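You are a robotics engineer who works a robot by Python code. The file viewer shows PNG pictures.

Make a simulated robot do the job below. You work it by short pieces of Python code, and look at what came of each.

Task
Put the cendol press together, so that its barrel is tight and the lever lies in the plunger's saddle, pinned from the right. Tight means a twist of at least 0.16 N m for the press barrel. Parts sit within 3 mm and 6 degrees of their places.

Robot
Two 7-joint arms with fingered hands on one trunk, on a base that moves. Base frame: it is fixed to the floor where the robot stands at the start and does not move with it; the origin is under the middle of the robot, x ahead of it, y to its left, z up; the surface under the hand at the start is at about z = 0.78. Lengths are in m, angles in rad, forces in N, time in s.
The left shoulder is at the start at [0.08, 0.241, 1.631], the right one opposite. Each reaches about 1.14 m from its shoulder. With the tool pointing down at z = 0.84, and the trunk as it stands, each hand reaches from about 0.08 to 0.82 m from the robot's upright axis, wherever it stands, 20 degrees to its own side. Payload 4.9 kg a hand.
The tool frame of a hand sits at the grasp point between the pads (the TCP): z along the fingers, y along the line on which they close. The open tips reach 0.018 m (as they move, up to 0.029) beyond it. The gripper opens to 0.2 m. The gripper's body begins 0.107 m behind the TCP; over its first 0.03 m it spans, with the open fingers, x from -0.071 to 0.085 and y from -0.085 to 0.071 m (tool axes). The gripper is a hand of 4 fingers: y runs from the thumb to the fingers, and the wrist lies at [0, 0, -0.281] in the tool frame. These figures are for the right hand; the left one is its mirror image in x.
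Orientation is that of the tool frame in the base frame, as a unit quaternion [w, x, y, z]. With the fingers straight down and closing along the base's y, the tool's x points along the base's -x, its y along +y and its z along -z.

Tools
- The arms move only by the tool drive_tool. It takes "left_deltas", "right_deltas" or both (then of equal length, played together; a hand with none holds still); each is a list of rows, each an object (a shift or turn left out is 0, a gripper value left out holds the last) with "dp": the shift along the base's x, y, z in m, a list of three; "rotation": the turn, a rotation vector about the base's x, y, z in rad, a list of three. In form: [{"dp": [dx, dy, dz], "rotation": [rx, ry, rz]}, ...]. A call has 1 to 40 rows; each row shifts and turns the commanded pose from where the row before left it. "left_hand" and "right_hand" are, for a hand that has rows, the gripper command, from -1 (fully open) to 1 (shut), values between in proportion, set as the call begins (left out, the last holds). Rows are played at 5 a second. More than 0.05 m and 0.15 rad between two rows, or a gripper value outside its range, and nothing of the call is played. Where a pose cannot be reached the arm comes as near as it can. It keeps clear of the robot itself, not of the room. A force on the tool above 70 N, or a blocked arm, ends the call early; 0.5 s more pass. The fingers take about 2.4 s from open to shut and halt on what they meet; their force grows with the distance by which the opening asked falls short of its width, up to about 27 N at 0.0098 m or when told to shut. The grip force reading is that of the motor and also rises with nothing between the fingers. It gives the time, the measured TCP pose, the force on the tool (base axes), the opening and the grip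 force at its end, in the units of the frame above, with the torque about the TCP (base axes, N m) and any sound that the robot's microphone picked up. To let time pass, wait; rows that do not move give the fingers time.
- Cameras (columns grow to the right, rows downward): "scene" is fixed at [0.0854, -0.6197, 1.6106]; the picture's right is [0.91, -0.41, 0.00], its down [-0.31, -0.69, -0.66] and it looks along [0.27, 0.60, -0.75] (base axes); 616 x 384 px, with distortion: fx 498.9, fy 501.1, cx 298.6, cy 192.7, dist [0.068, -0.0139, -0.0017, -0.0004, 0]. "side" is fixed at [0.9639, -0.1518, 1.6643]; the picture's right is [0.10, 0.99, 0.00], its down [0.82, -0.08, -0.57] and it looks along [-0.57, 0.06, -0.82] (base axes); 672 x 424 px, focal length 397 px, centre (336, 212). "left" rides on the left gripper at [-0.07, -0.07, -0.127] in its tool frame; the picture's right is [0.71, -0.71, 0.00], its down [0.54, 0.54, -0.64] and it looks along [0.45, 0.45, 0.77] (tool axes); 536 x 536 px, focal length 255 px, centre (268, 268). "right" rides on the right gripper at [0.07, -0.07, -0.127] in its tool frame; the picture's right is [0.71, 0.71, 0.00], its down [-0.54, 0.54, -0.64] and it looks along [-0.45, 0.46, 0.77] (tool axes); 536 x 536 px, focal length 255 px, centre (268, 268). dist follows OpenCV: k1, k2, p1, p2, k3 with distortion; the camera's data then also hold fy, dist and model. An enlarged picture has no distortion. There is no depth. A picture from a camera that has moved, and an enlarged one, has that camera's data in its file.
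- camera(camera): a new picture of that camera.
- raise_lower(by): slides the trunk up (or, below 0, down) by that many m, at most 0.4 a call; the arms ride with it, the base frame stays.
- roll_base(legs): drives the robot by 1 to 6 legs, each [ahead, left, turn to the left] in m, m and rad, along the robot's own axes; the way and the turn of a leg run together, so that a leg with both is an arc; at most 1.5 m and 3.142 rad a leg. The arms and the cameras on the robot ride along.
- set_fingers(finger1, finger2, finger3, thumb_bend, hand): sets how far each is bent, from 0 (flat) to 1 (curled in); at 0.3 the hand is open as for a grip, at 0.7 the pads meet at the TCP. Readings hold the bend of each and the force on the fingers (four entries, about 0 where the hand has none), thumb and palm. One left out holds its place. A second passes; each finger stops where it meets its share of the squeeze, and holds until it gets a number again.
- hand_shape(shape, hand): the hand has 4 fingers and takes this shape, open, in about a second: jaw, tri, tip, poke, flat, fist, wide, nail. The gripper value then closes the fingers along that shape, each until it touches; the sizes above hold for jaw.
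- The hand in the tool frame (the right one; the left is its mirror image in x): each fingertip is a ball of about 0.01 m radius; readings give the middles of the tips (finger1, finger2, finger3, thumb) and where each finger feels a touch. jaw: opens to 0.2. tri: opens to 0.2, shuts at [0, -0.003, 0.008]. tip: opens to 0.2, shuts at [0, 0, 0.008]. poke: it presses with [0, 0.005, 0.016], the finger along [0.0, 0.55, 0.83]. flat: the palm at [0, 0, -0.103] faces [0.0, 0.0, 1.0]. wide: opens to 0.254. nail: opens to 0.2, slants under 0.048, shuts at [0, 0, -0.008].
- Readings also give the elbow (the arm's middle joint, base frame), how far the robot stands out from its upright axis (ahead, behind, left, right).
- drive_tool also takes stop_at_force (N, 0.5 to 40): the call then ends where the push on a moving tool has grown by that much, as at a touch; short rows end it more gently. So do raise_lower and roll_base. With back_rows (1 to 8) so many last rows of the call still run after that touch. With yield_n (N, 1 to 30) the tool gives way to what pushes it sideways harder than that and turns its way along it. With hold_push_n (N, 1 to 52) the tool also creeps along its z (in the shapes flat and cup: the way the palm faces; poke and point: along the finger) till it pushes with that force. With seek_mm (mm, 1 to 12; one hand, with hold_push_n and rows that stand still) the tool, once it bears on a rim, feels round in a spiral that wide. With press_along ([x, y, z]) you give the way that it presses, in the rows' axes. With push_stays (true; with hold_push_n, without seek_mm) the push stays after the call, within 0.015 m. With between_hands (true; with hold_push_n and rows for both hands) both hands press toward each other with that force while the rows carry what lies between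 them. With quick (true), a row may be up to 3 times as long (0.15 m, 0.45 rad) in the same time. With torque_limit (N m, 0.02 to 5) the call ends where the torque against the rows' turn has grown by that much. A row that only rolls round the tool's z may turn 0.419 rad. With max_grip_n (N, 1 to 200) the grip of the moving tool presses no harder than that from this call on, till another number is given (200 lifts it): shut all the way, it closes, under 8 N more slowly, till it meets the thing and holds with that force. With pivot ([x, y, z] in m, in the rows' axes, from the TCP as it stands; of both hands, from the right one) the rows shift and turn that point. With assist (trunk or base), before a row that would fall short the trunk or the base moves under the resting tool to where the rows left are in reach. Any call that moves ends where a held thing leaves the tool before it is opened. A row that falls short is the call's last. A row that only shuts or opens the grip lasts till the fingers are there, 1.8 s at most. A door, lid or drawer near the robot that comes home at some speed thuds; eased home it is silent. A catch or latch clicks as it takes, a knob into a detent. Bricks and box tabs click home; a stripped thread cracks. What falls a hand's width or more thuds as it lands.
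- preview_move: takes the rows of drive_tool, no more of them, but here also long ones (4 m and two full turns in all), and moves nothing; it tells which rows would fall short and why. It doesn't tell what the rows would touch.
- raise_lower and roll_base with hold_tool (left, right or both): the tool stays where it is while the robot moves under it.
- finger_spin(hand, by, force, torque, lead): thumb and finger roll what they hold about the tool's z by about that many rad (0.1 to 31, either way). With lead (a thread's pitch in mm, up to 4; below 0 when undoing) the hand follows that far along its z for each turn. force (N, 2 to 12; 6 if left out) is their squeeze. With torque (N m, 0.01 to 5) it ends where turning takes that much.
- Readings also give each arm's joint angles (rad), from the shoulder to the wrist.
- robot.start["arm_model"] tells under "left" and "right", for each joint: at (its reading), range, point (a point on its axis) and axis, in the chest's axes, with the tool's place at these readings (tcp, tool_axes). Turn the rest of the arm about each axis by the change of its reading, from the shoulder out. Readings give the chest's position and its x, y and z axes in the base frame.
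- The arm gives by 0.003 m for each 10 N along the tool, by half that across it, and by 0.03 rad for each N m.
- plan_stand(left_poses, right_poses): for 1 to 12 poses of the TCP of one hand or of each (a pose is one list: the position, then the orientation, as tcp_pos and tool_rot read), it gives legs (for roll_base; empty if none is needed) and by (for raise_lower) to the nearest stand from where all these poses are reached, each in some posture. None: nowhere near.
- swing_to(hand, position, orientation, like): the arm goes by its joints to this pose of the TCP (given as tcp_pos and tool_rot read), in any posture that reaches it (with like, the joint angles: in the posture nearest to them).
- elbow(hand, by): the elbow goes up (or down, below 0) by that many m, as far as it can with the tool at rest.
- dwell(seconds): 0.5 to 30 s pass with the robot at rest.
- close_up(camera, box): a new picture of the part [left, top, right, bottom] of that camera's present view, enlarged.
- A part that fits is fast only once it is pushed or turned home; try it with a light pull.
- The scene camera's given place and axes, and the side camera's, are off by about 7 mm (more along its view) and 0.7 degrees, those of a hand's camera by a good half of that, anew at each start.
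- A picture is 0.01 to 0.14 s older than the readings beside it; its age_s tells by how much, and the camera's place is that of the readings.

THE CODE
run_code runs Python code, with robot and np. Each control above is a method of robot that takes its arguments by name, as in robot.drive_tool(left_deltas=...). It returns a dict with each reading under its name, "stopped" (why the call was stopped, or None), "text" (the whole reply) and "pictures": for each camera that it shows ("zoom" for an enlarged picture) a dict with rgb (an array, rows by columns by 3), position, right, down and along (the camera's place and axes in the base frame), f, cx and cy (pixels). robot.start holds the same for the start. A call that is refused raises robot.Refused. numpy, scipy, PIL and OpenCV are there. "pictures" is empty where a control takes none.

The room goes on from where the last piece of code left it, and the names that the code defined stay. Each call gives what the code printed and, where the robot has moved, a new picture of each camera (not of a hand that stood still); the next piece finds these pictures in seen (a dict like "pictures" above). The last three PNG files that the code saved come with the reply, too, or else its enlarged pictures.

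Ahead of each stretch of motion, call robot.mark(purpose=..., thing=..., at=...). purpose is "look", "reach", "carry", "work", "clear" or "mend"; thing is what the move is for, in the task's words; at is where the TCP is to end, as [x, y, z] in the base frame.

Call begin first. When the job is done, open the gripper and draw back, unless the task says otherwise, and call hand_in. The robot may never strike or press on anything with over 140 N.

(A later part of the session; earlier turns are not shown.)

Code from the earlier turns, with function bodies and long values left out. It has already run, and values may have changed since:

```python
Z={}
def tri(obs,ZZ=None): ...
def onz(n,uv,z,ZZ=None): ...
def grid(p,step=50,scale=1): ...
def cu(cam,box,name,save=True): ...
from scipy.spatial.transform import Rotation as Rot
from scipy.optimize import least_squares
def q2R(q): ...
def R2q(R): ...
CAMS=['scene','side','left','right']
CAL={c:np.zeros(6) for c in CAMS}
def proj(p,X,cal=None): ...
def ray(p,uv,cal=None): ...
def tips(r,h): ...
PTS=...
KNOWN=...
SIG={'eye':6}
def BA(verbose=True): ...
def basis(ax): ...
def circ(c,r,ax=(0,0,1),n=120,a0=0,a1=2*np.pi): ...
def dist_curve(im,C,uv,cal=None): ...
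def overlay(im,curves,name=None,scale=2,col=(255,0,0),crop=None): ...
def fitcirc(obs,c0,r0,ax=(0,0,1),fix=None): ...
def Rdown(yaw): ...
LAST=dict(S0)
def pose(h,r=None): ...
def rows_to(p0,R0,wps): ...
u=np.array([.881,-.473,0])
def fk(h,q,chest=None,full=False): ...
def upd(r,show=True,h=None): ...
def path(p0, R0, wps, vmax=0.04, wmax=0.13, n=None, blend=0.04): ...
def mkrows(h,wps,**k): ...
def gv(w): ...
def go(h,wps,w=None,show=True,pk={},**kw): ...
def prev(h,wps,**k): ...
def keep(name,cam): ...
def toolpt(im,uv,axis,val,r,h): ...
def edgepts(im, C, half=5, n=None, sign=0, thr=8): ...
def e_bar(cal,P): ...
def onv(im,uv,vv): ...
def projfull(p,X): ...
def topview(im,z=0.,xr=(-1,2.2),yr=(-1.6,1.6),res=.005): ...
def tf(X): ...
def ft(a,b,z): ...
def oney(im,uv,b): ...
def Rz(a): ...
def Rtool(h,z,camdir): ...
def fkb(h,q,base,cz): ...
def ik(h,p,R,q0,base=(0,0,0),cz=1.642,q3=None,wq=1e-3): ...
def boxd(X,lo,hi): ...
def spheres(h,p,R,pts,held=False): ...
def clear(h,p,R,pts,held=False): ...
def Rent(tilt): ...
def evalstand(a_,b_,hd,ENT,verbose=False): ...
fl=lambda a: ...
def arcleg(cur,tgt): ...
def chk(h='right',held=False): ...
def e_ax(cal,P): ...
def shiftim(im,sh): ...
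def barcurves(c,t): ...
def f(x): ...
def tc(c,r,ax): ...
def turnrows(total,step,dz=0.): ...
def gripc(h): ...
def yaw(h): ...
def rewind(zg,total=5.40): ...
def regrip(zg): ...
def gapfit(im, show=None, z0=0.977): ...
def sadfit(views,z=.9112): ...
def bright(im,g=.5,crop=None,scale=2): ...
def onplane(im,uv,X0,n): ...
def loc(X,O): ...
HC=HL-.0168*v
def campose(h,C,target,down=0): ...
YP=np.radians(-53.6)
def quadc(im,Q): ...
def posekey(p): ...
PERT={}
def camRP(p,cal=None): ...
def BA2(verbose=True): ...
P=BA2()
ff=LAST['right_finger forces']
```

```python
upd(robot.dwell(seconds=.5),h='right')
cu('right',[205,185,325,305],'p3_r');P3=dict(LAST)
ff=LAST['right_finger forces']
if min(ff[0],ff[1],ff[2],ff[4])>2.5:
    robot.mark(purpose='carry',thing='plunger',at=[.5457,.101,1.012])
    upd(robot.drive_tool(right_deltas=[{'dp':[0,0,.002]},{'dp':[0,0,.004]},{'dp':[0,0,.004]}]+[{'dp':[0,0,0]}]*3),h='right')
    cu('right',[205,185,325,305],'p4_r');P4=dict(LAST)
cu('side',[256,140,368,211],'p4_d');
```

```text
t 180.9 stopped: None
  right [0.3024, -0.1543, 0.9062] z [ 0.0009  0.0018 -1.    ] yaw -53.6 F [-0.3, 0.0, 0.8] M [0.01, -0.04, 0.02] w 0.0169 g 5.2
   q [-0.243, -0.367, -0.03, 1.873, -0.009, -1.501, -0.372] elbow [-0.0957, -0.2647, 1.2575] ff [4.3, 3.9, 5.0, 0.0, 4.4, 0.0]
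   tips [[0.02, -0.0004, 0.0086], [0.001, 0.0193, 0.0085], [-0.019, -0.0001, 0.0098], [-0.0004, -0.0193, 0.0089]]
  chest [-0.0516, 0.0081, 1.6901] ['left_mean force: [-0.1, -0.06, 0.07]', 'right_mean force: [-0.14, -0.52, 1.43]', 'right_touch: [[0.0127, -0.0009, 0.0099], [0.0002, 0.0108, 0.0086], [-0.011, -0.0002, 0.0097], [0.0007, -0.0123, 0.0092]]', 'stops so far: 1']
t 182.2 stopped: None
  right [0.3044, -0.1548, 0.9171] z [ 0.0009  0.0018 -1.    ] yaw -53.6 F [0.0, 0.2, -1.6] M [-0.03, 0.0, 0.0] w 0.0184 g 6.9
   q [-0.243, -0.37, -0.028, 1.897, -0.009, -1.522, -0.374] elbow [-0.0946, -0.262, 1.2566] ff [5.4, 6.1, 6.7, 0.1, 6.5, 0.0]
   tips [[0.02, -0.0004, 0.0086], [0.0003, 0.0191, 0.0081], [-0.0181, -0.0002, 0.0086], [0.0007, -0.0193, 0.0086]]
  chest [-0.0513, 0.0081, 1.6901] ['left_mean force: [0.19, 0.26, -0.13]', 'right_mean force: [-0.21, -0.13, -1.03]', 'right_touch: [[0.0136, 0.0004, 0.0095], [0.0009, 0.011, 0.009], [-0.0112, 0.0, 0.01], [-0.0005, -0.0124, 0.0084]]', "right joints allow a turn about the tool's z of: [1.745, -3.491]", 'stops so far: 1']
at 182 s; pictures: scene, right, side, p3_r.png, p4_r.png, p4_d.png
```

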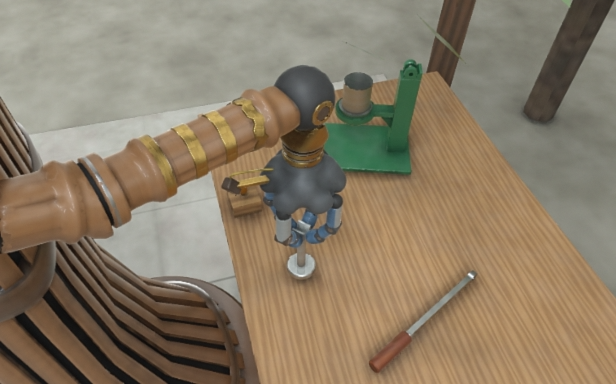

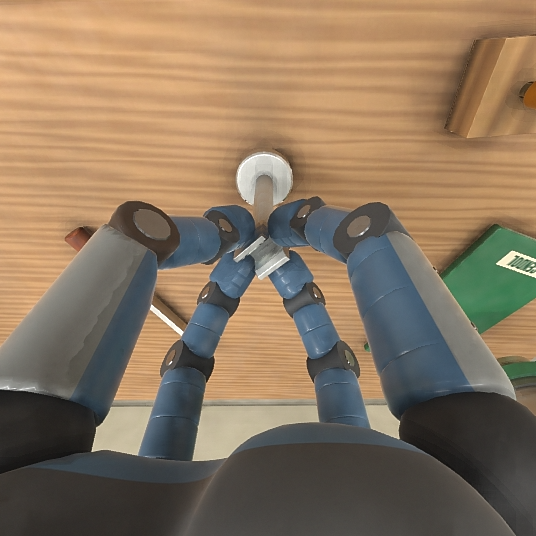

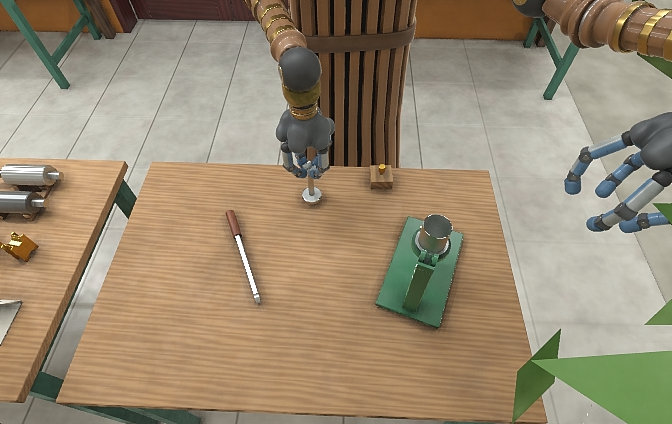

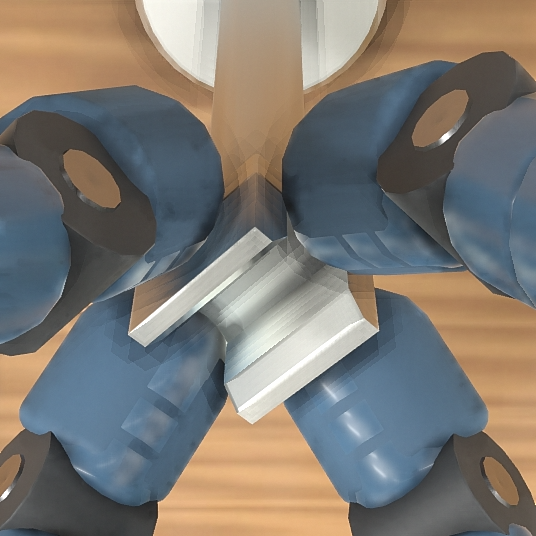

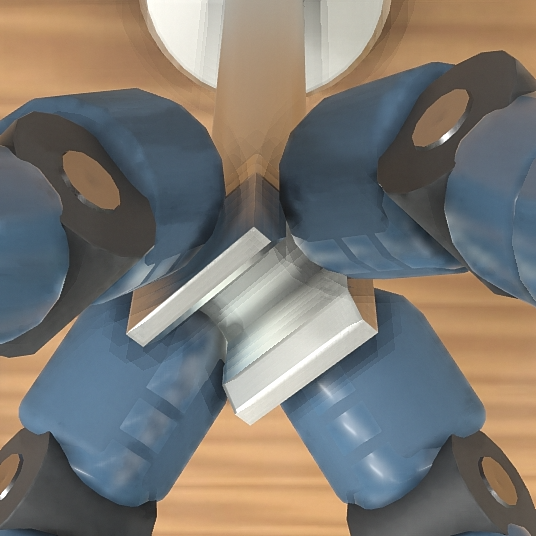

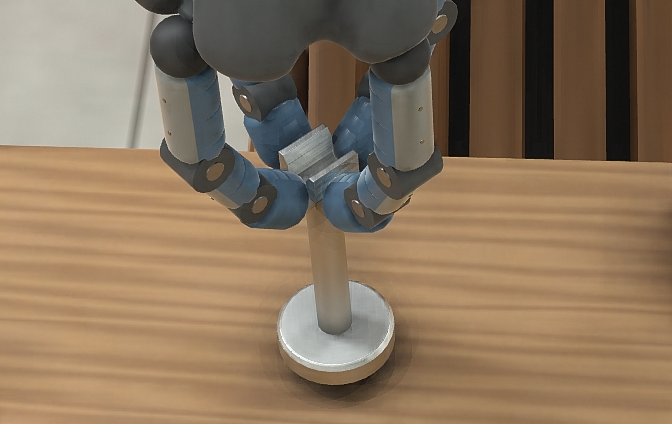

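```python
YF=np.arctan2(u[1],u[0]);print(np.degrees(YF))
wr=[([.33,-.125,1.04],Rdown(YP+.3*(YF-YP))),([.45,0,1.135],Rdown(YP+.8*(YF-YP))),([.53,.085,1.13],Rdown(YF)),([.5457,.101,1.114],Rdown(YF))]
pk=dict(vmax=.028,blend=.025)
t=robot.preview_move(right_deltas=mkrows('right',wr,**pk))['text'];print(t)
if t.startswith('every row'):
    go('right',wr,pk=pk);P5=dict(LAST)
    cu('right',[200,130,330,300],'p5_r');cu('side',[382,170,510,270],'p5_d');cu('left',[170,235,280,345],'p5_l')
```

```text
-28.230901829387047
every row is in reach
right fingertips at the last pose, as now bent (base frame): [[0.527, 0.112, 1.105], [0.553, 0.119, 1.105], [0.56, 0.094, 1.105], [0.535, 0.085, 1.105]]
t 191.9 stopped: None
  right [0.5445, 0.1009, 1.1152] z [-0.0005 -0.0019 -1.    ] yaw -28.5 F [0.0, 0.6, -1.6] M [0.01, 0.0, 0.0] w 0.0189 g 6.9
   q [-1.384, 0.785, 1.358, 1.524, -0.768, -1.682, -1.082] elbow [0.1244, 0.0755, 1.378] ff [5.5, 6.5, 6.7, 0.0, 7.1, 0.0]
   tips [[0.019, 0.0006, 0.0085], [0.0002, 0.0185, 0.0093], [-0.0181, -0.0002, 0.0086], [0.0, -0.0186, 0.0075]]
  chest [-0.0488, 0.0103, 1.6899] ['right_touch: [[0.0129, 0.0008, 0.0103], [-0.0005, 0.0127, 0.0075], [-0.011, 0.0004, 0.0098], [0.0011, -0.0113, 0.0073]]', "right joints allow a turn about the tool's z of: [4.363, -2.269]", 'stops so far: 1']
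at 192 s; pictures: scene, right, side, p5_r.png, p5_d.png, p5_l.png
```

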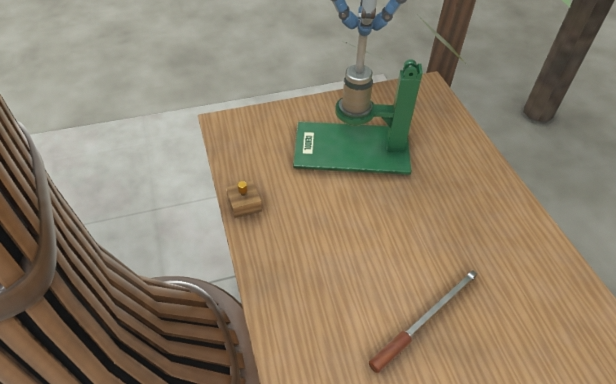

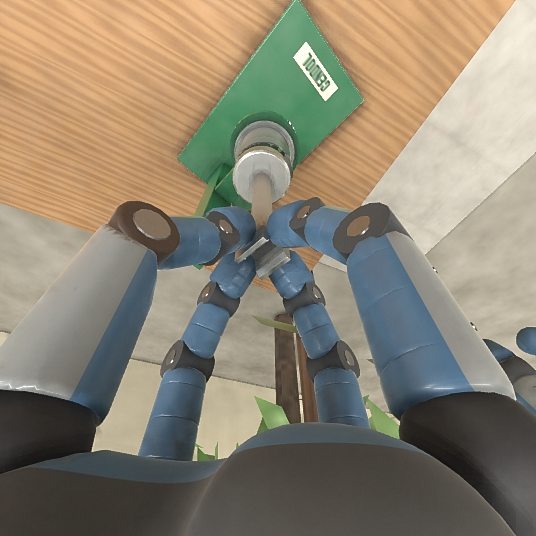

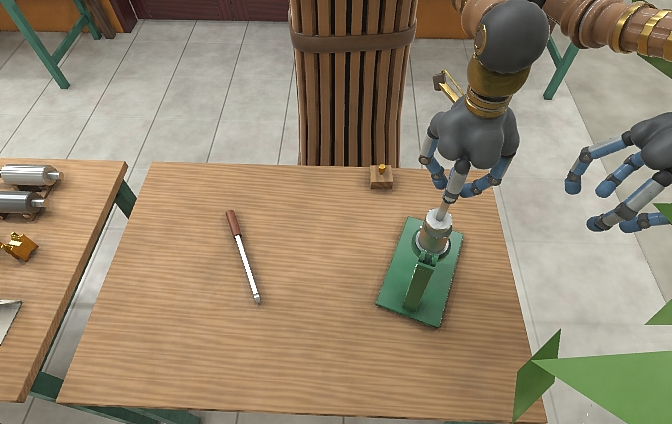

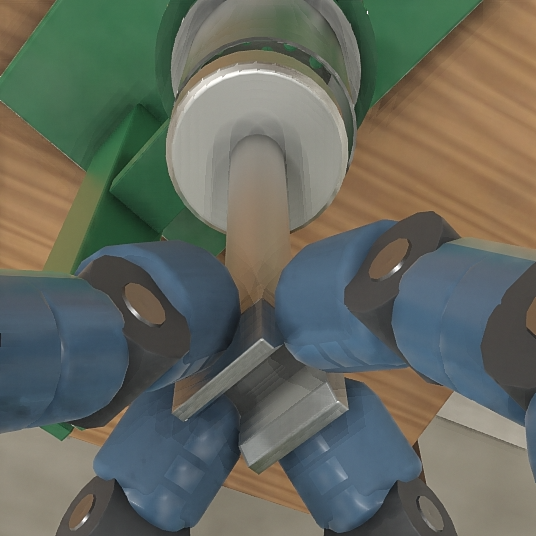

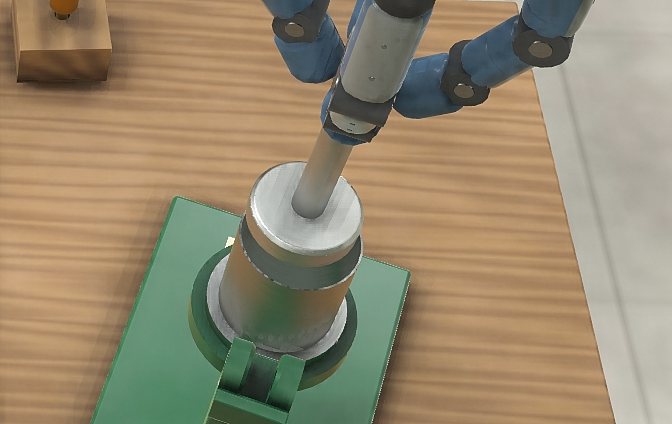

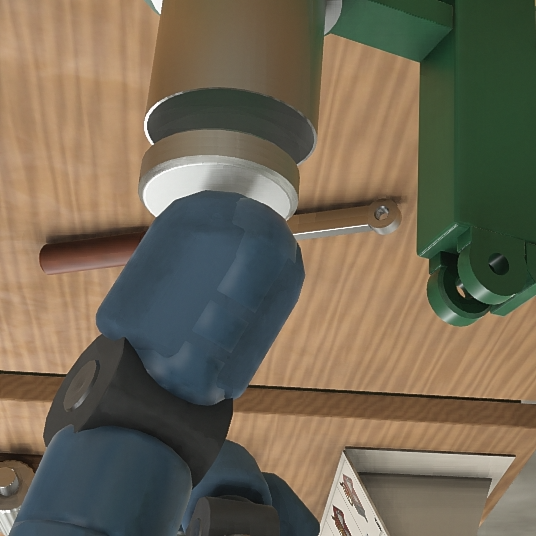

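```python
cu('scene',[308,20,426,115],'p5_s')
RIM=P['rim'].copy()
rim=circ(RIM,.0299)
OB={'p5_l':{'top':[(139,190),(298,195),(220,156)],'bot':[(222,129),(180,136),(265,138)],'rim':[(144,128),(318,137),(232,88)]},
'p5_d':{'top':[(250,203),(364,212),(298,162),(310,254)],'bot':[(305,268)],'rim':[(239,245),(363,252),(305,291)]},
'p5_r':{'top':[(167,150),(348,150),(257,66),(195,212),(320,212)],'rim':[(262,37),(356,135),(200,63),(330,66)]}}
ims=list(OB)
def cvs(x): return {'top':circ(x[:3],.0268),'bot':circ(x[:3]-[0,0,.0125],.0268),'rim':rim}
def f(x):
    c=cvs(x);r=[]
    for i,im in enumerate(ims):
        sh=x[3+2*i:5+2*i];p=shiftim(im,sh)
        for k,L in OB[im].items(): r+=[dist_curve(p,c[k],uv) for uv in L]
        r+=list(sh/8)
    return r
s=least_squares(f,[.545,.101,1.0]+[0]*6,x_scale=[.001]*3+[1]*6);x=s.x;print(x,np.round(s.fun,1),RIM,x[:2]-RIM[:2])
p,R=pose('right')
L=np.array([toolpt('p5_r',uv,2,-.003,LAST,'right') for uv in [(262,339),(173,412),(257,474),(349,409)]]);print(L.mean(0))
d=R@((L[1]-L[0])+(L[2]-L[3]));print('saddle direction',np.degrees(np.arctan2(d[1],d[0])))
overlay('p5_s',list(cvs(x).values()),'p5_s');
```

```text
[ 0.5438  0.0988  0.9987 -0.5458  3.4735 -0.5847  0.0143  3.3889  0.1293] [ 1.5  0.9  4.7 -1.  -4.7 -0.6  1.   0.4  0.8 -0.1  0.4 -0.7  0.7 -0.9 -0.7 -0.9  1.8  0.2  0.2 -0.1  0.   0.3  0.9 -2.7 -2.1 -3.4 -0.4 -0.2 -1.2
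 -0.2  0.4  0. ] [0.5457 0.1009 0.9741] [-0.0019 -0.0021]
[ 0.0016  0.0012 -0.003 ]
saddle direction -29.6135348079037
at 192 s; pictures: p5_s.png
```

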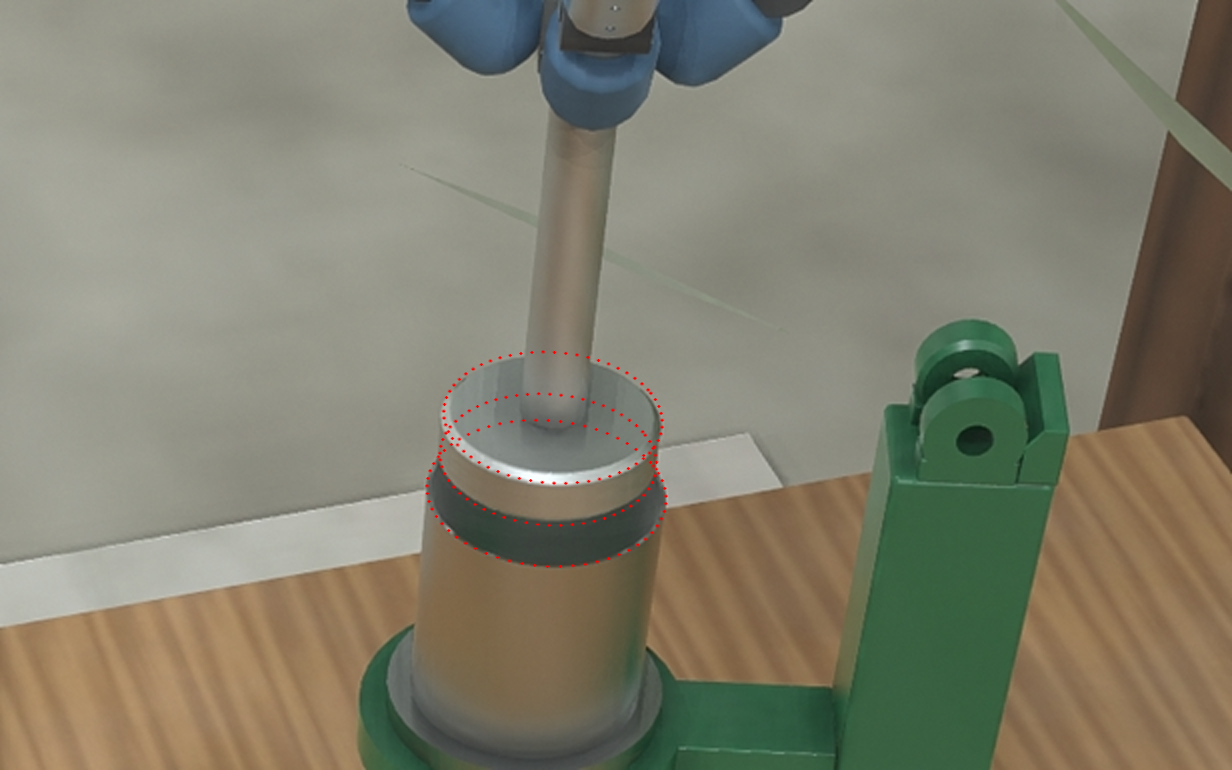

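```python
rows=[{'dp':[.001,.0012,-.002],'rotation':[0,0,.012]},{'dp':[.0007,.0008,-.003],'rotation':[0,0,.011]},{'dp':[0,0,-.003]}]+[{'dp':[0,0,-.004]}]*4+[{'dp':[0,0,-.005]}]*15+[{'dp':[0,0,-.002]}]*6
robot.mark(purpose='carry',thing='plunger',at=[.546,.102,1.011])
upd(robot.drive_tool(right_deltas=rows,stop_at_force=3),h='right');P6=dict(LAST)
cu('right',[200,160,330,310],'p6_r');cu('side',[382,185,494,276],'p6_d');cu('scene',[320,35,430,115],'p6_s');
```

```text
t 197.6 stopped: stopped in row 26 (right hand): the force on the tool changed by as much as was asked; the commanded pose now lies on the row's line, as far along as the tool got
  right [0.5481, 0.1039, 1.0109] z [-0.0019  0.0005 -1.    ] yaw -27.1 F [0.5, -0.5, -0.7] M [-0.01, 0.0, -0.03] w 0.0186 g 7.5
   q [-1.332, 0.719, 1.386, 1.307, -0.703, -1.489, -1.035] elbow [0.1378, 0.0471, 1.3572] ff [6.4, 7.1, 7.5, 0.0, 6.2, 0.1]
   tips [[0.0197, 0.0001, 0.008], [0.0003, 0.0191, 0.0079], [-0.0181, -0.0004, 0.01], [0.0003, -0.0187, 0.008]]
  chest [-0.0485, 0.0103, 1.69] ['right_touch: [[0.0125, -0.0002, 0.0114], [0.0003, 0.0119, 0.008], [-0.0115, 0.001, 0.0098], [-0.0006, -0.0104, 0.0077]]', "right joints allow a turn about the tool's z of: [4.363, -2.269]", 'stops so far: 1', "stopped in row 26 (right hand): the force on the tool changed by as much as was asked; the commanded pose now lies on the row's line, as far along as the tool got"]
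at 198 s; pictures: scene, right, side, p6_r.png, p6_d.png, p6_s.png
```

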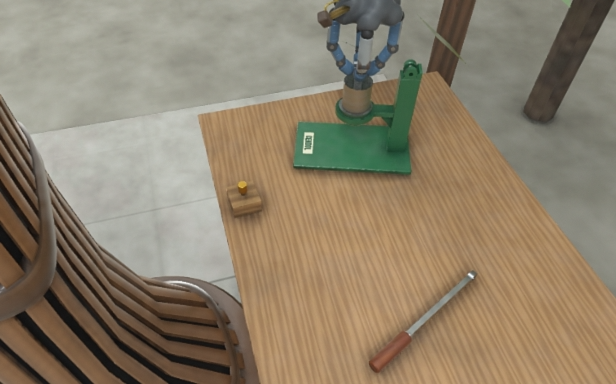

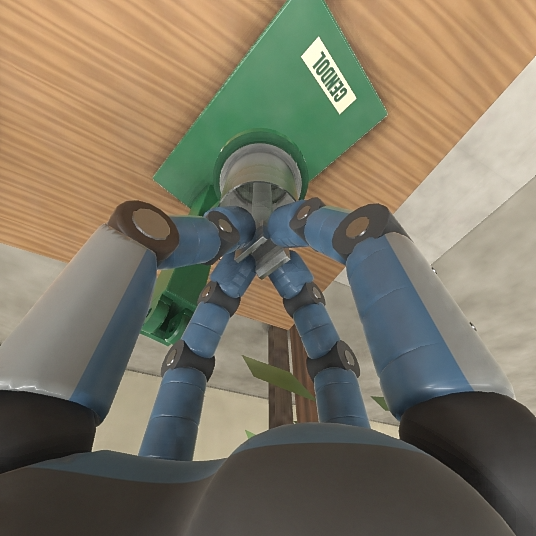

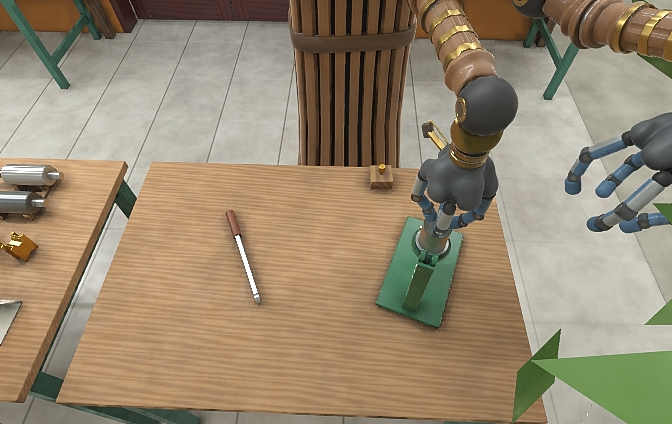

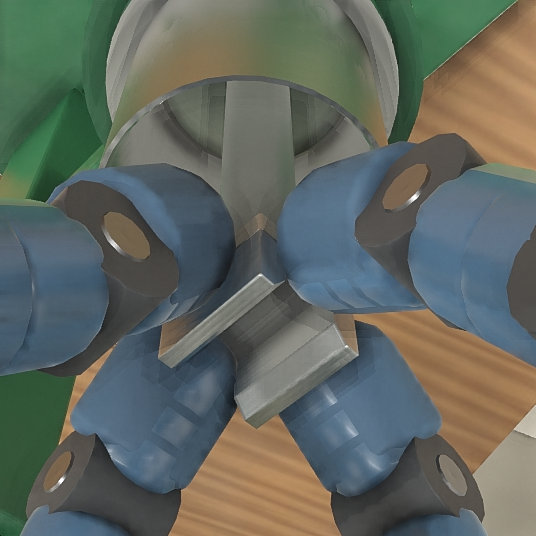

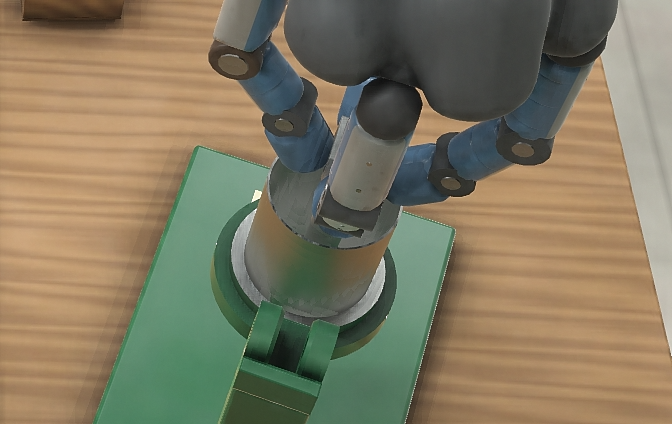

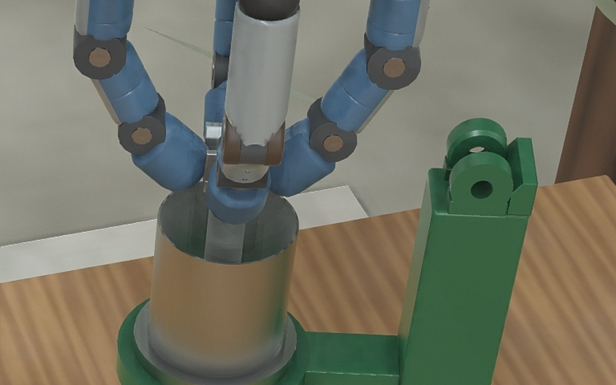

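```python
p,R=pose('right')
L=np.array([toolpt('p6_r',uv,2,-.003,LAST,'right') for uv in [(260,273),(159,355),(254,429),(358,353)]])
d=R@((L[1]-L[0])+(L[2]-L[3]));a=np.arctan2(d[1],d[0]);print('saddle direction',np.degrees(a),p+R@L.mean(0))
upd(robot.drive_tool(right_deltas=[{'dp':[-.0008,-.001,-.0002],'rotation':[0,0,float(np.clip(YF-a,-.03,.03)/2)]}]*2),h='right')
p,R=pose('right')
robot.mark(purpose='clear',thing='plunger',at=fl(p+[0,0,.055]))
rows=[{'dp':[0,0,0]}]*3+mkrows('right',[(p+[-.005,-.005,.055],R)],vmax=.02)
upd(robot.drive_tool(right_deltas=rows,right_hand=gv(.056)),h='right');P7=dict(LAST)
cu('right',[200,130,330,280],'p7_r');cu('left',[170,225,300,335],'p7_l');cu('scene',[320,35,430,115],'p7_s');
```

```text
saddle direction -27.822516181039582 [0.5471 0.104  1.0139]
t 198.3 stopped: None
  right [0.544, 0.1025, 1.0104] z [-0.001   0.0044 -1.    ] yaw -27.4 F [0.2, 0.0, -0.6] M [0.03, -0.02, -0.01] w 0.0186 g 6.9
   q [-1.34, 0.714, 1.391, 1.318, -0.7, -1.492, -1.028] elbow [0.1343, 0.0424, 1.3568] ff [6.3, 7.3, 8.0, 0.1, 6.1, 0.0]
   tips [[0.0197, 0.0001, 0.008], [0.0003, 0.0191, 0.0079], [-0.0181, -0.0004, 0.01], [0.0003, -0.0187, 0.008]]
  chest [-0.0489, 0.0101, 1.6901] ['right_touch: [[0.0133, 0.0003, 0.0113], [-0.0002, 0.0116, 0.009], [-0.0103, 0.0, 0.01], [-0.0003, -0.0117, 0.0066]]', "right joints allow a turn about the tool's z of: [4.363, -2.269]", 'stops so far: 1']
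t 201.2 stopped: None
  right [0.5383, 0.0985, 1.0644] z [-0.0015  0.0024 -1.    ] yaw -27.4 F [0.1, 0.4, 0.7] M [-0.02, -0.01, 0.01] w 0.0558 g 0.1
   q [-1.388, 0.733, 1.384, 1.459, -0.716, -1.607, -1.068] elbow [0.1202, 0.0593, 1.3603] ff [0.1, 0.1, 0.0, 0.0, 0.1, 0.0]
   tips [[0.038, 0.0006, 0.0083], [0.0012, 0.038, 0.0081], [-0.038, -0.0008, 0.0073], [-0.0001, -0.038, 0.0084]]
  chest [-0.0491, 0.0103, 1.6904] ["right joints allow a turn about the tool's z of: [4.363, -2.269]", 'stops so far: 1']
at 201 s; pictures: scene, right, side, p7_r.png, p7_l.png, p7_s.png
```

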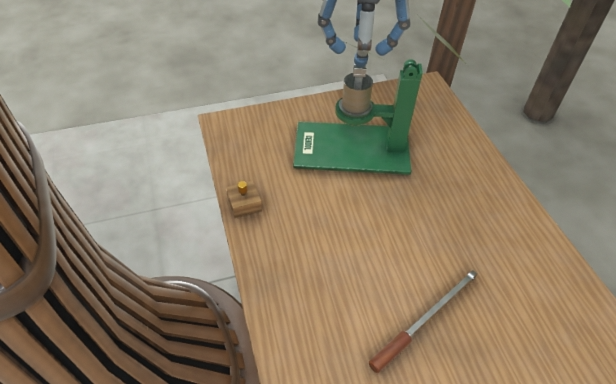

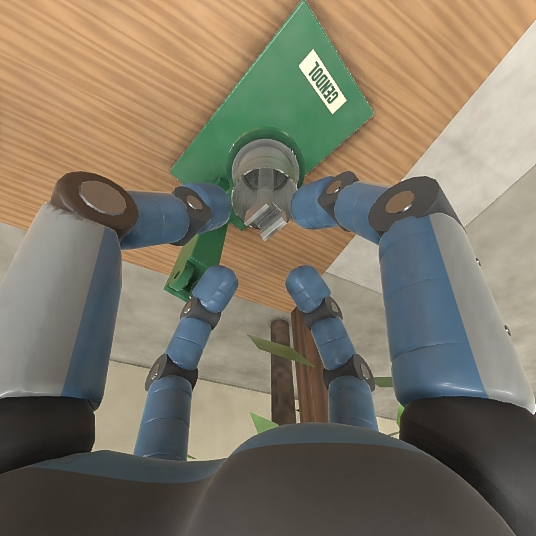

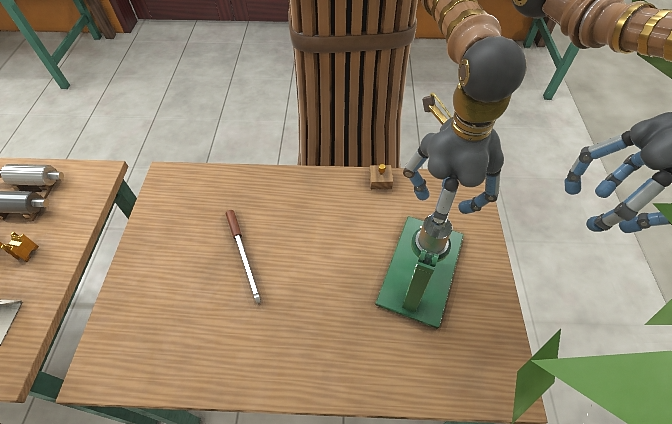

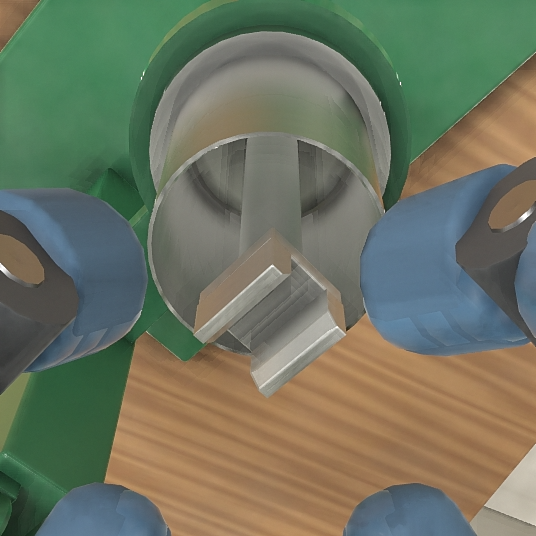

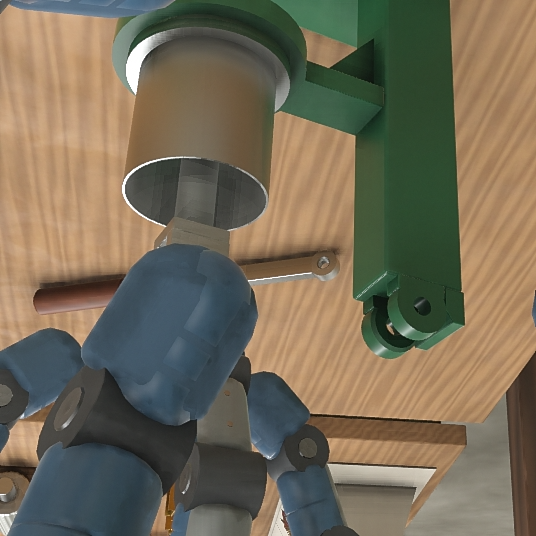

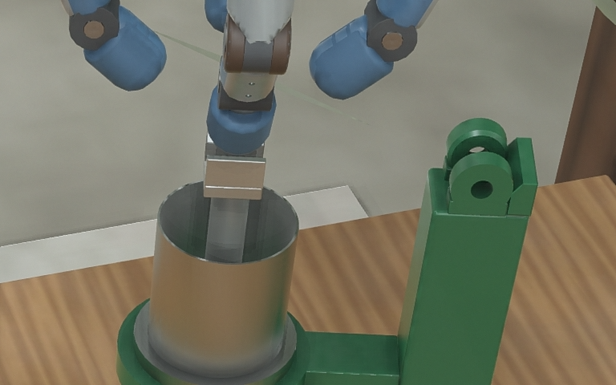

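```python
L=np.array([onz('p7_r',uv,1.0145) for uv in [(274,265),(194,333),(268,396),(346,335)]]);d=(L[1]-L[0])+(L[2]-L[3])
SAD=L.mean(0);print('saddle',SAD,np.degrees(np.arctan2(d[1],d[0])),loc(SAD,HC))
a1=tri([('s_lev',(145,342)),('d_lev',(258,49))])[0];a2=tri([('s_lev',(255,234)),('d_lev',(287,138))])[0];a3=tri([('s_lev',(451,56)),('d_lev',(357,360)),('r_lev',(271,377))])[0]
print(a1,a2,a3,np.degrees(np.arctan2(*(a3-a2)[1::-1])),np.degrees(np.arctan2(*(a3-a1)[1::-1])))
YL=np.arctan2(*(a3-a2)[1::-1]);lv=np.array([np.cos(YL),np.sin(YL),0]);ln=np.array([-lv[1],lv[0],0])
EYE=P['eyeL']-.005*ln;print(EYE,(a2-EYE)@lv,(a1-EYE)@lv,(a2-EYE)@ln,(a1-EYE)@ln)
HL=P['holeL'];HR=P['holeR'];HC=(HL+HR)/2;print(HC)
GL=EYE-.208*lv;GL[2]=.7985;YG=YL-np.pi/4;YG2=YF-np.pi/4
GF=HC-.208*u+[0,0,.008]
w1=[([.47,-.05,1.06],Rdown(YG)),([GL[0],GL[1],.92],Rdown(YG)),([GL[0],GL[1],.84],Rdown(YG))]
w2=[(GL,Rdown(YG)),(GL+[0,0,.15],Rdown(YG)),([.37,-.1,1.06],Rdown(YG)),([.42,.1,1.06],Rdown((YG+YG2)/2)),(GF+[0,0,.04],Rdown(YG2)),(GF,Rdown(YG2))]
print(GL,GF)
print(robot.preview_move(right_deltas=rows_to(*pose('right'),w1+w2))['text'])
```

```text
saddle [0.5444 0.1015 1.0145] -29.588813063595172 [-100.6911    0.8799    6.3   ]
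[ 0.3343 -0.3754  0.7911] [ 0.4144 -0.3507  0.7991] [ 0.5767 -0.303   0.7983] 16.378355383362983 16.63084188588526
[ 0.5866 -0.3011  0.7907] -0.1792103977778361 -0.2630068173860488 0.0009975145410673538 -0.00011722242480529211
[0.6333 0.0536 1.0075]
[ 0.3871 -0.3598  0.7985] [0.4501 0.1519 1.0155]
every row is in reach
right fingertips at the last pose, as now bent (base frame): [[0.44, 0.187, 1.008], [0.488, 0.161, 1.008], [0.462, 0.114, 1.009], [0.415, 0.139, 1.009]]
at 201 s; pictures: scene, side
```

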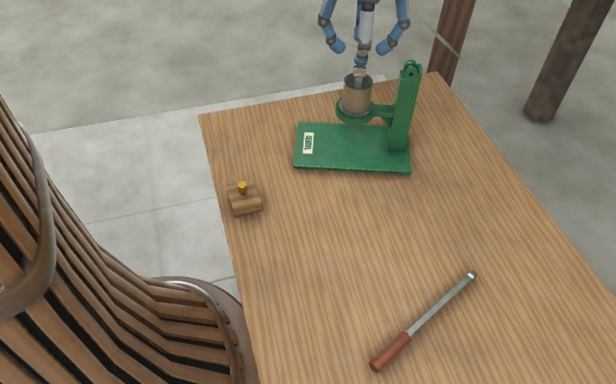

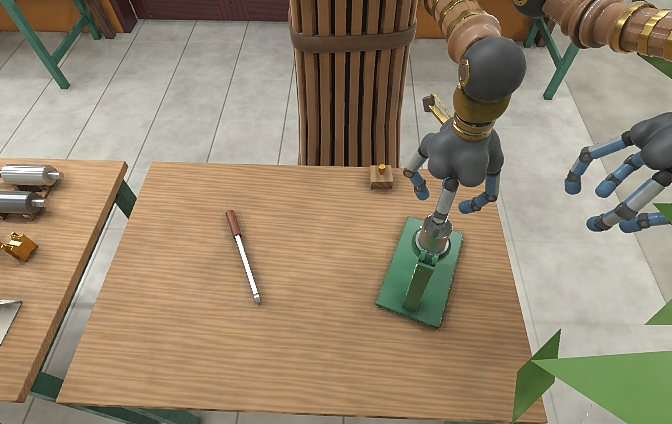

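```python
robot.mark(purpose='reach',thing='lever',at=fl(GL))
go('right',w1,w=.068,pk=dict(vmax=.042,blend=.06));V1=dict(LAST)
cu('right',[185,110,345,270],'v1_r');cu('right',[205,260,325,400],'v1_eye');
```

```text
t 205.1 stopped: None
  right [0.3873, -0.3617, 0.8406] z [-0.0029 -0.0034 -1.    ] yaw -28.5 F [0.7, 0.2, 0.6] M [0.04, 0.01, 0.02] w 0.0677 g 0.1
   q [-1.449, 0.311, 2.157, 1.504, -0.264, -1.339, -1.752] elbow [0.0717, -0.1249, 1.2569] ff [0.1, 0.0, 0.0, 0.0, 0.1, 0.0]
   tips [[0.0444, -0.0002, 0.0078], [0.0002, 0.0442, 0.008], [-0.0442, -0.0002, 0.0084], [0.0004, -0.0429, 0.0079]]
  chest [-0.0496, 0.0078, 1.6892] ["right joints allow a turn about the tool's z of: [5.76, -1.396]", 'stops so far: 1']
at 205 s; pictures: scene, right, side, v1_r.png, v1_eye.png
```

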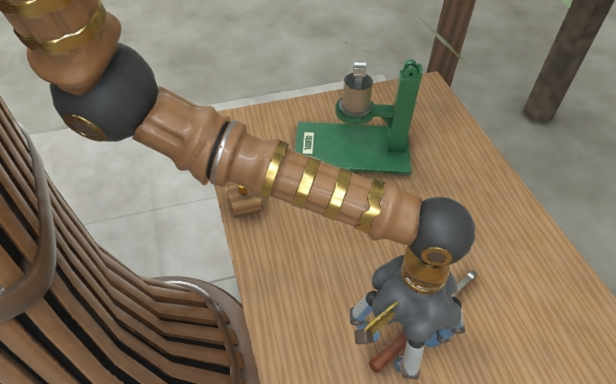

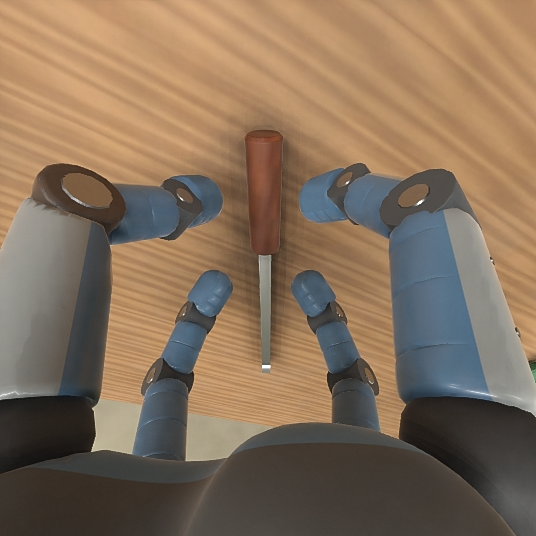

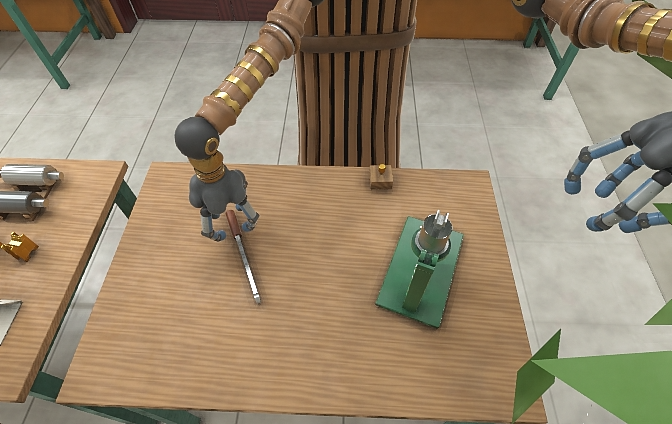

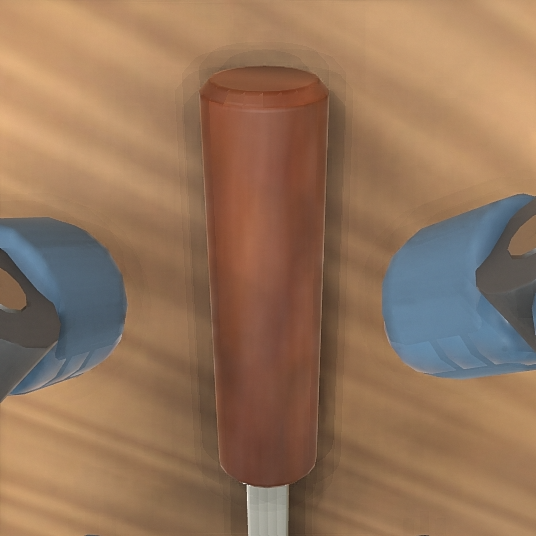

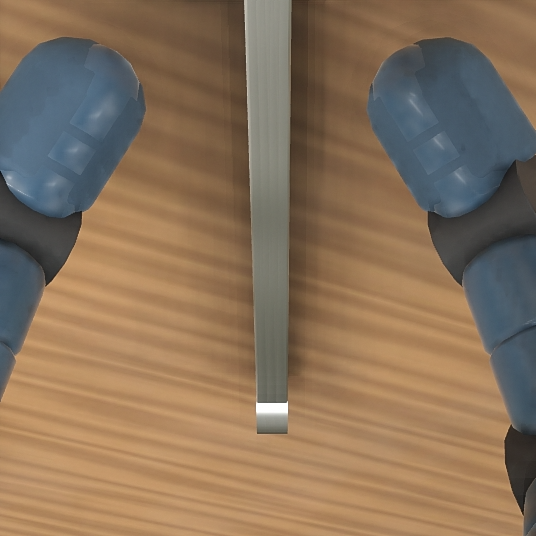

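```python
for im,uv,z in [('v1_r',(264.5,110),.7913),('v1_r',(267,460),.7913),('v1_eye',(272,402),.7985)]:
    X=onz(im,uv,z);print((X-EYE)@lv,(X-EYE)@ln)
print(np.linalg.norm(onz('v1_r',(200,110),.7913)-onz('v1_r',(329,110),.7913)))
p,R=pose('right');d=GL-p;print(d,d@ln)
rows=[{'dp':[float(d[0]*.7/3),float(d[1]*.7/3),-.005]}]*3+[{'dp':[0,0,float((d[2]+.015)/6)]}]*6
upd(robot.drive_tool(right_deltas=rows,stop_at_force=4),h='right')
print((pose('right')[0]-EYE)@ln)
cu('right',[185,130,345,300],'v2_r');
```

```text
-0.25912590622840664 -0.001275818408532842
-0.17998518861532867 -0.0011558817326250258
-0.007169763233547986 -0.00017260332042657334
0.023793916400051726
[-0.0002  0.0019 -0.0421] 0.001913153863863311
t 207.7 stopped: stopped in row 9 (right hand): the force on the tool changed by as much as was asked; the commanded pose now lies on the row's line, as far along as the tool got
  right [0.3885, -0.3591, 0.8] z [-0.0024 -0.0014 -1.    ] yaw -28.5 F [0.1, 0.0, 0.6] M [0.07, -0.04, 0.02] w 0.0678 g 0.1
   q [-1.428, 0.258, 2.107, 1.37, -0.232, -1.244, -1.7] elbow [0.0751, -0.1477, 1.2534] ff [0.0, 0.8, 0.1, 0.0, 0.1, 0.0]
   tips [[0.0444, -0.0002, 0.0078], [0.0002, 0.0442, 0.008], [-0.0442, -0.0002, 0.0084], [0.0004, -0.0429, 0.0079]]
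  chest [-0.0503, 0.0074, 1.6891] ['right_touch: [-, [0.0003, 0.0423, 0.02], -, -]', "right joints allow a turn about the tool's z of: [5.76, -1.396]", 'stops so far: 1', "stopped in row 9 (right hand): the force on the tool changed by as much as was asked; the commanded pose now lies on the row's line, as far along as the tool got"]
0.00024296476397651462
at 208 s; pictures: scene, right, side, v2_r.png
```

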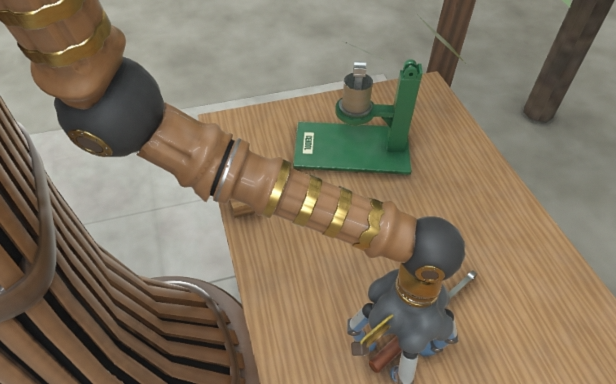

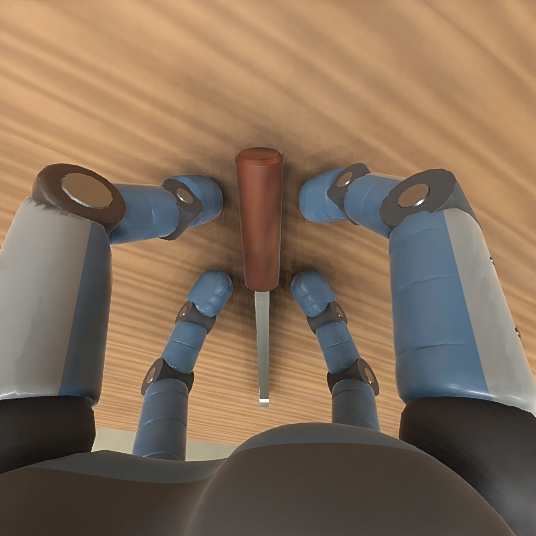

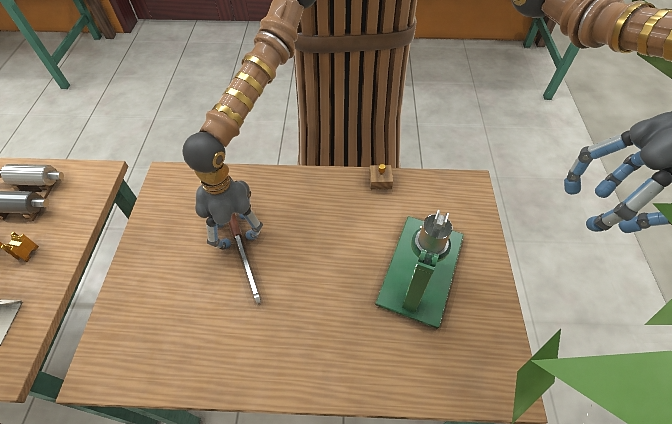

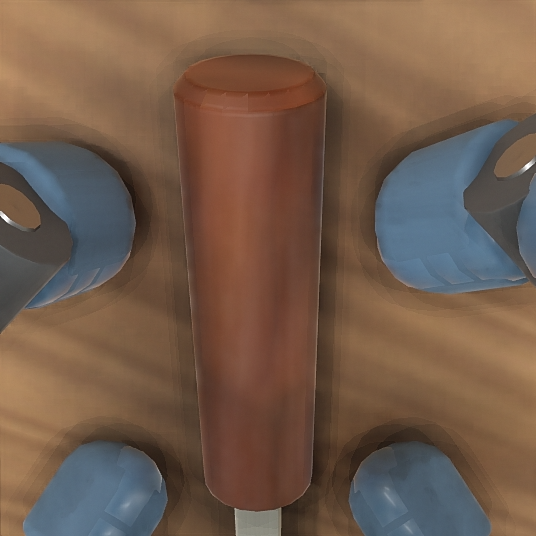

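```python
upd(robot.drive_tool(right_deltas=[{'dp':[0,0,0]}],right_hand=1,max_grip_n=9),h='right')
cu('right',[185,130,345,300],'v3_r');cu('right',[215,340,315,430],'v3_eye');V3=dict(LAST)
```

```text
t 209.6 stopped: None
  right [0.3877, -0.3597, 0.7985] z [-0.0029 -0.0034 -1.    ] yaw -28.4 F [-1.2, 0.8, 0.4] M [-0.01, -0.01, 0.04] w 0.0354 g 8.8
   q [-1.428, 0.258, 2.107, 1.368, -0.232, -1.244, -1.7] elbow [0.0751, -0.1477, 1.2534] ff [6.5, 6.0, 5.2, 0.1, 7.3, 0.0]
   tips [[0.0263, 0.0023, 0.0071], [0.0022, 0.0256, 0.0067], [-0.024, -0.0021, 0.0059], [0.0002, -0.0259, 0.0071]]
  chest [-0.0502, 0.0072, 1.6891] ['left_mean force: [-0.1, -0.03, -0.05]', 'right_mean force: [0.03, 0.07, 0.89]', 'right_touch: [[0.0202, -0.0031, 0.0073], [-0.0029, 0.0215, 0.0073], [-0.0197, 0.0035, 0.0073], [0.0047, -0.0212, 0.0074]]', "right joints allow a turn about the tool's z of: [5.76, -1.396]", 'stops so far: 1']
at 210 s; pictures: scene, right, side, v3_r.png, v3_eye.png
```

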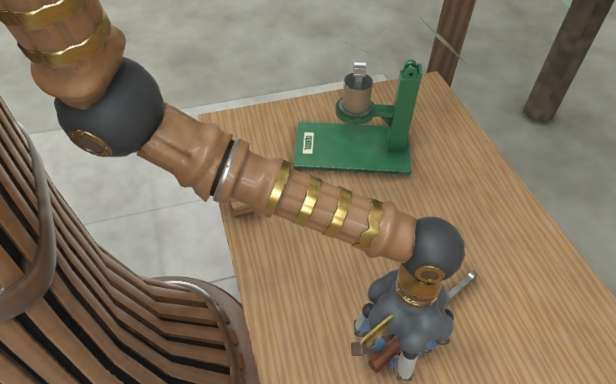

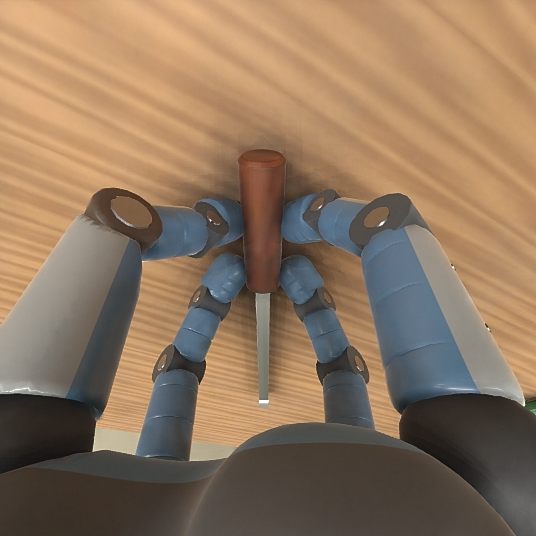

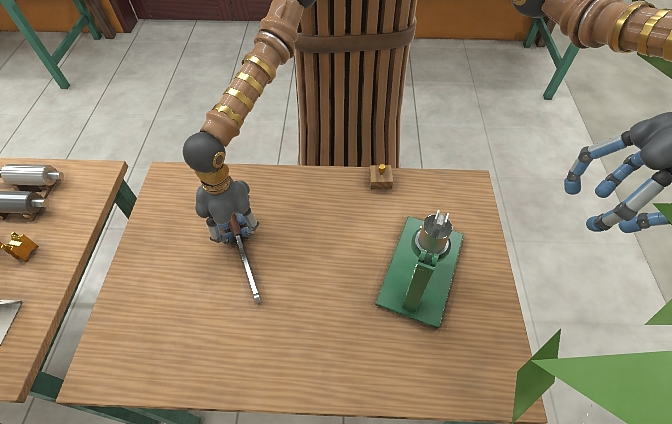

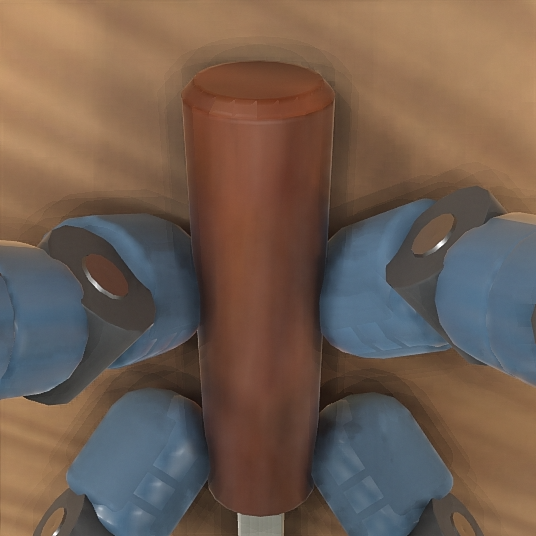

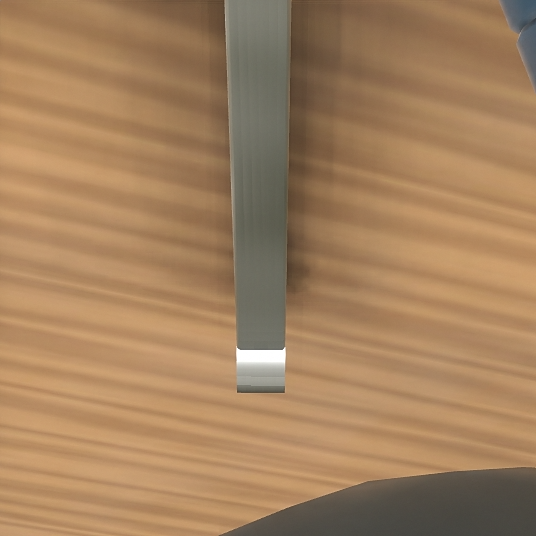

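```python
robot.mark(purpose='carry',thing='lever',at=fl(GF))
upd(robot.drive_tool(right_deltas=[{'dp':[0,0,.002]},{'dp':[0,0,.003]}]+[{'dp':[0,0,.005]}]*3+[{'dp':[0,0,0]}]*3),h='right');V4=dict(LAST)
cu('right',[185,130,345,300],'v4_r');cu('right',[215,340,315,430],'v4_eye');cu('left',[170,250,270,310],'v4_l');
```

```text
t 212.0 stopped: None
  right [0.388, -0.3601, 0.8198] z [-0.0049 -0.0029 -1.    ] yaw -28.5 F [-0.1, 0.7, -1.5] M [-0.08, 0.06, 0.01] w 0.0357 g 9.1
   q [-1.438, 0.284, 2.131, 1.436, -0.251, -1.293, -1.723] elbow [0.072, -0.1384, 1.2528] ff [9.8, 8.0, 7.6, 0.0, 10.2, 0.0]
   tips [[0.0263, 0.0023, 0.0071], [0.0028, 0.0246, 0.0069], [-0.024, -0.0021, 0.0059], [-0.0003, -0.0249, 0.0072]]
  chest [-0.0502, 0.0073, 1.6891] ['left_mean force: [0.04, -0.15, 0.19]', 'right_mean force: [0.11, -0.14, -1.36]', 'right_touch: [[0.0206, -0.003, 0.0069], [-0.0034, 0.0196, 0.0074], [-0.0187, 0.0027, 0.0074], [0.0045, -0.0206, 0.006]]', "right joints allow a turn about the tool's z of: [5.76, -1.396]", 'stops so far: 1']
at 212 s; pictures: scene, right, side, v4_r.png, v4_eye.png, v4_l.png
```

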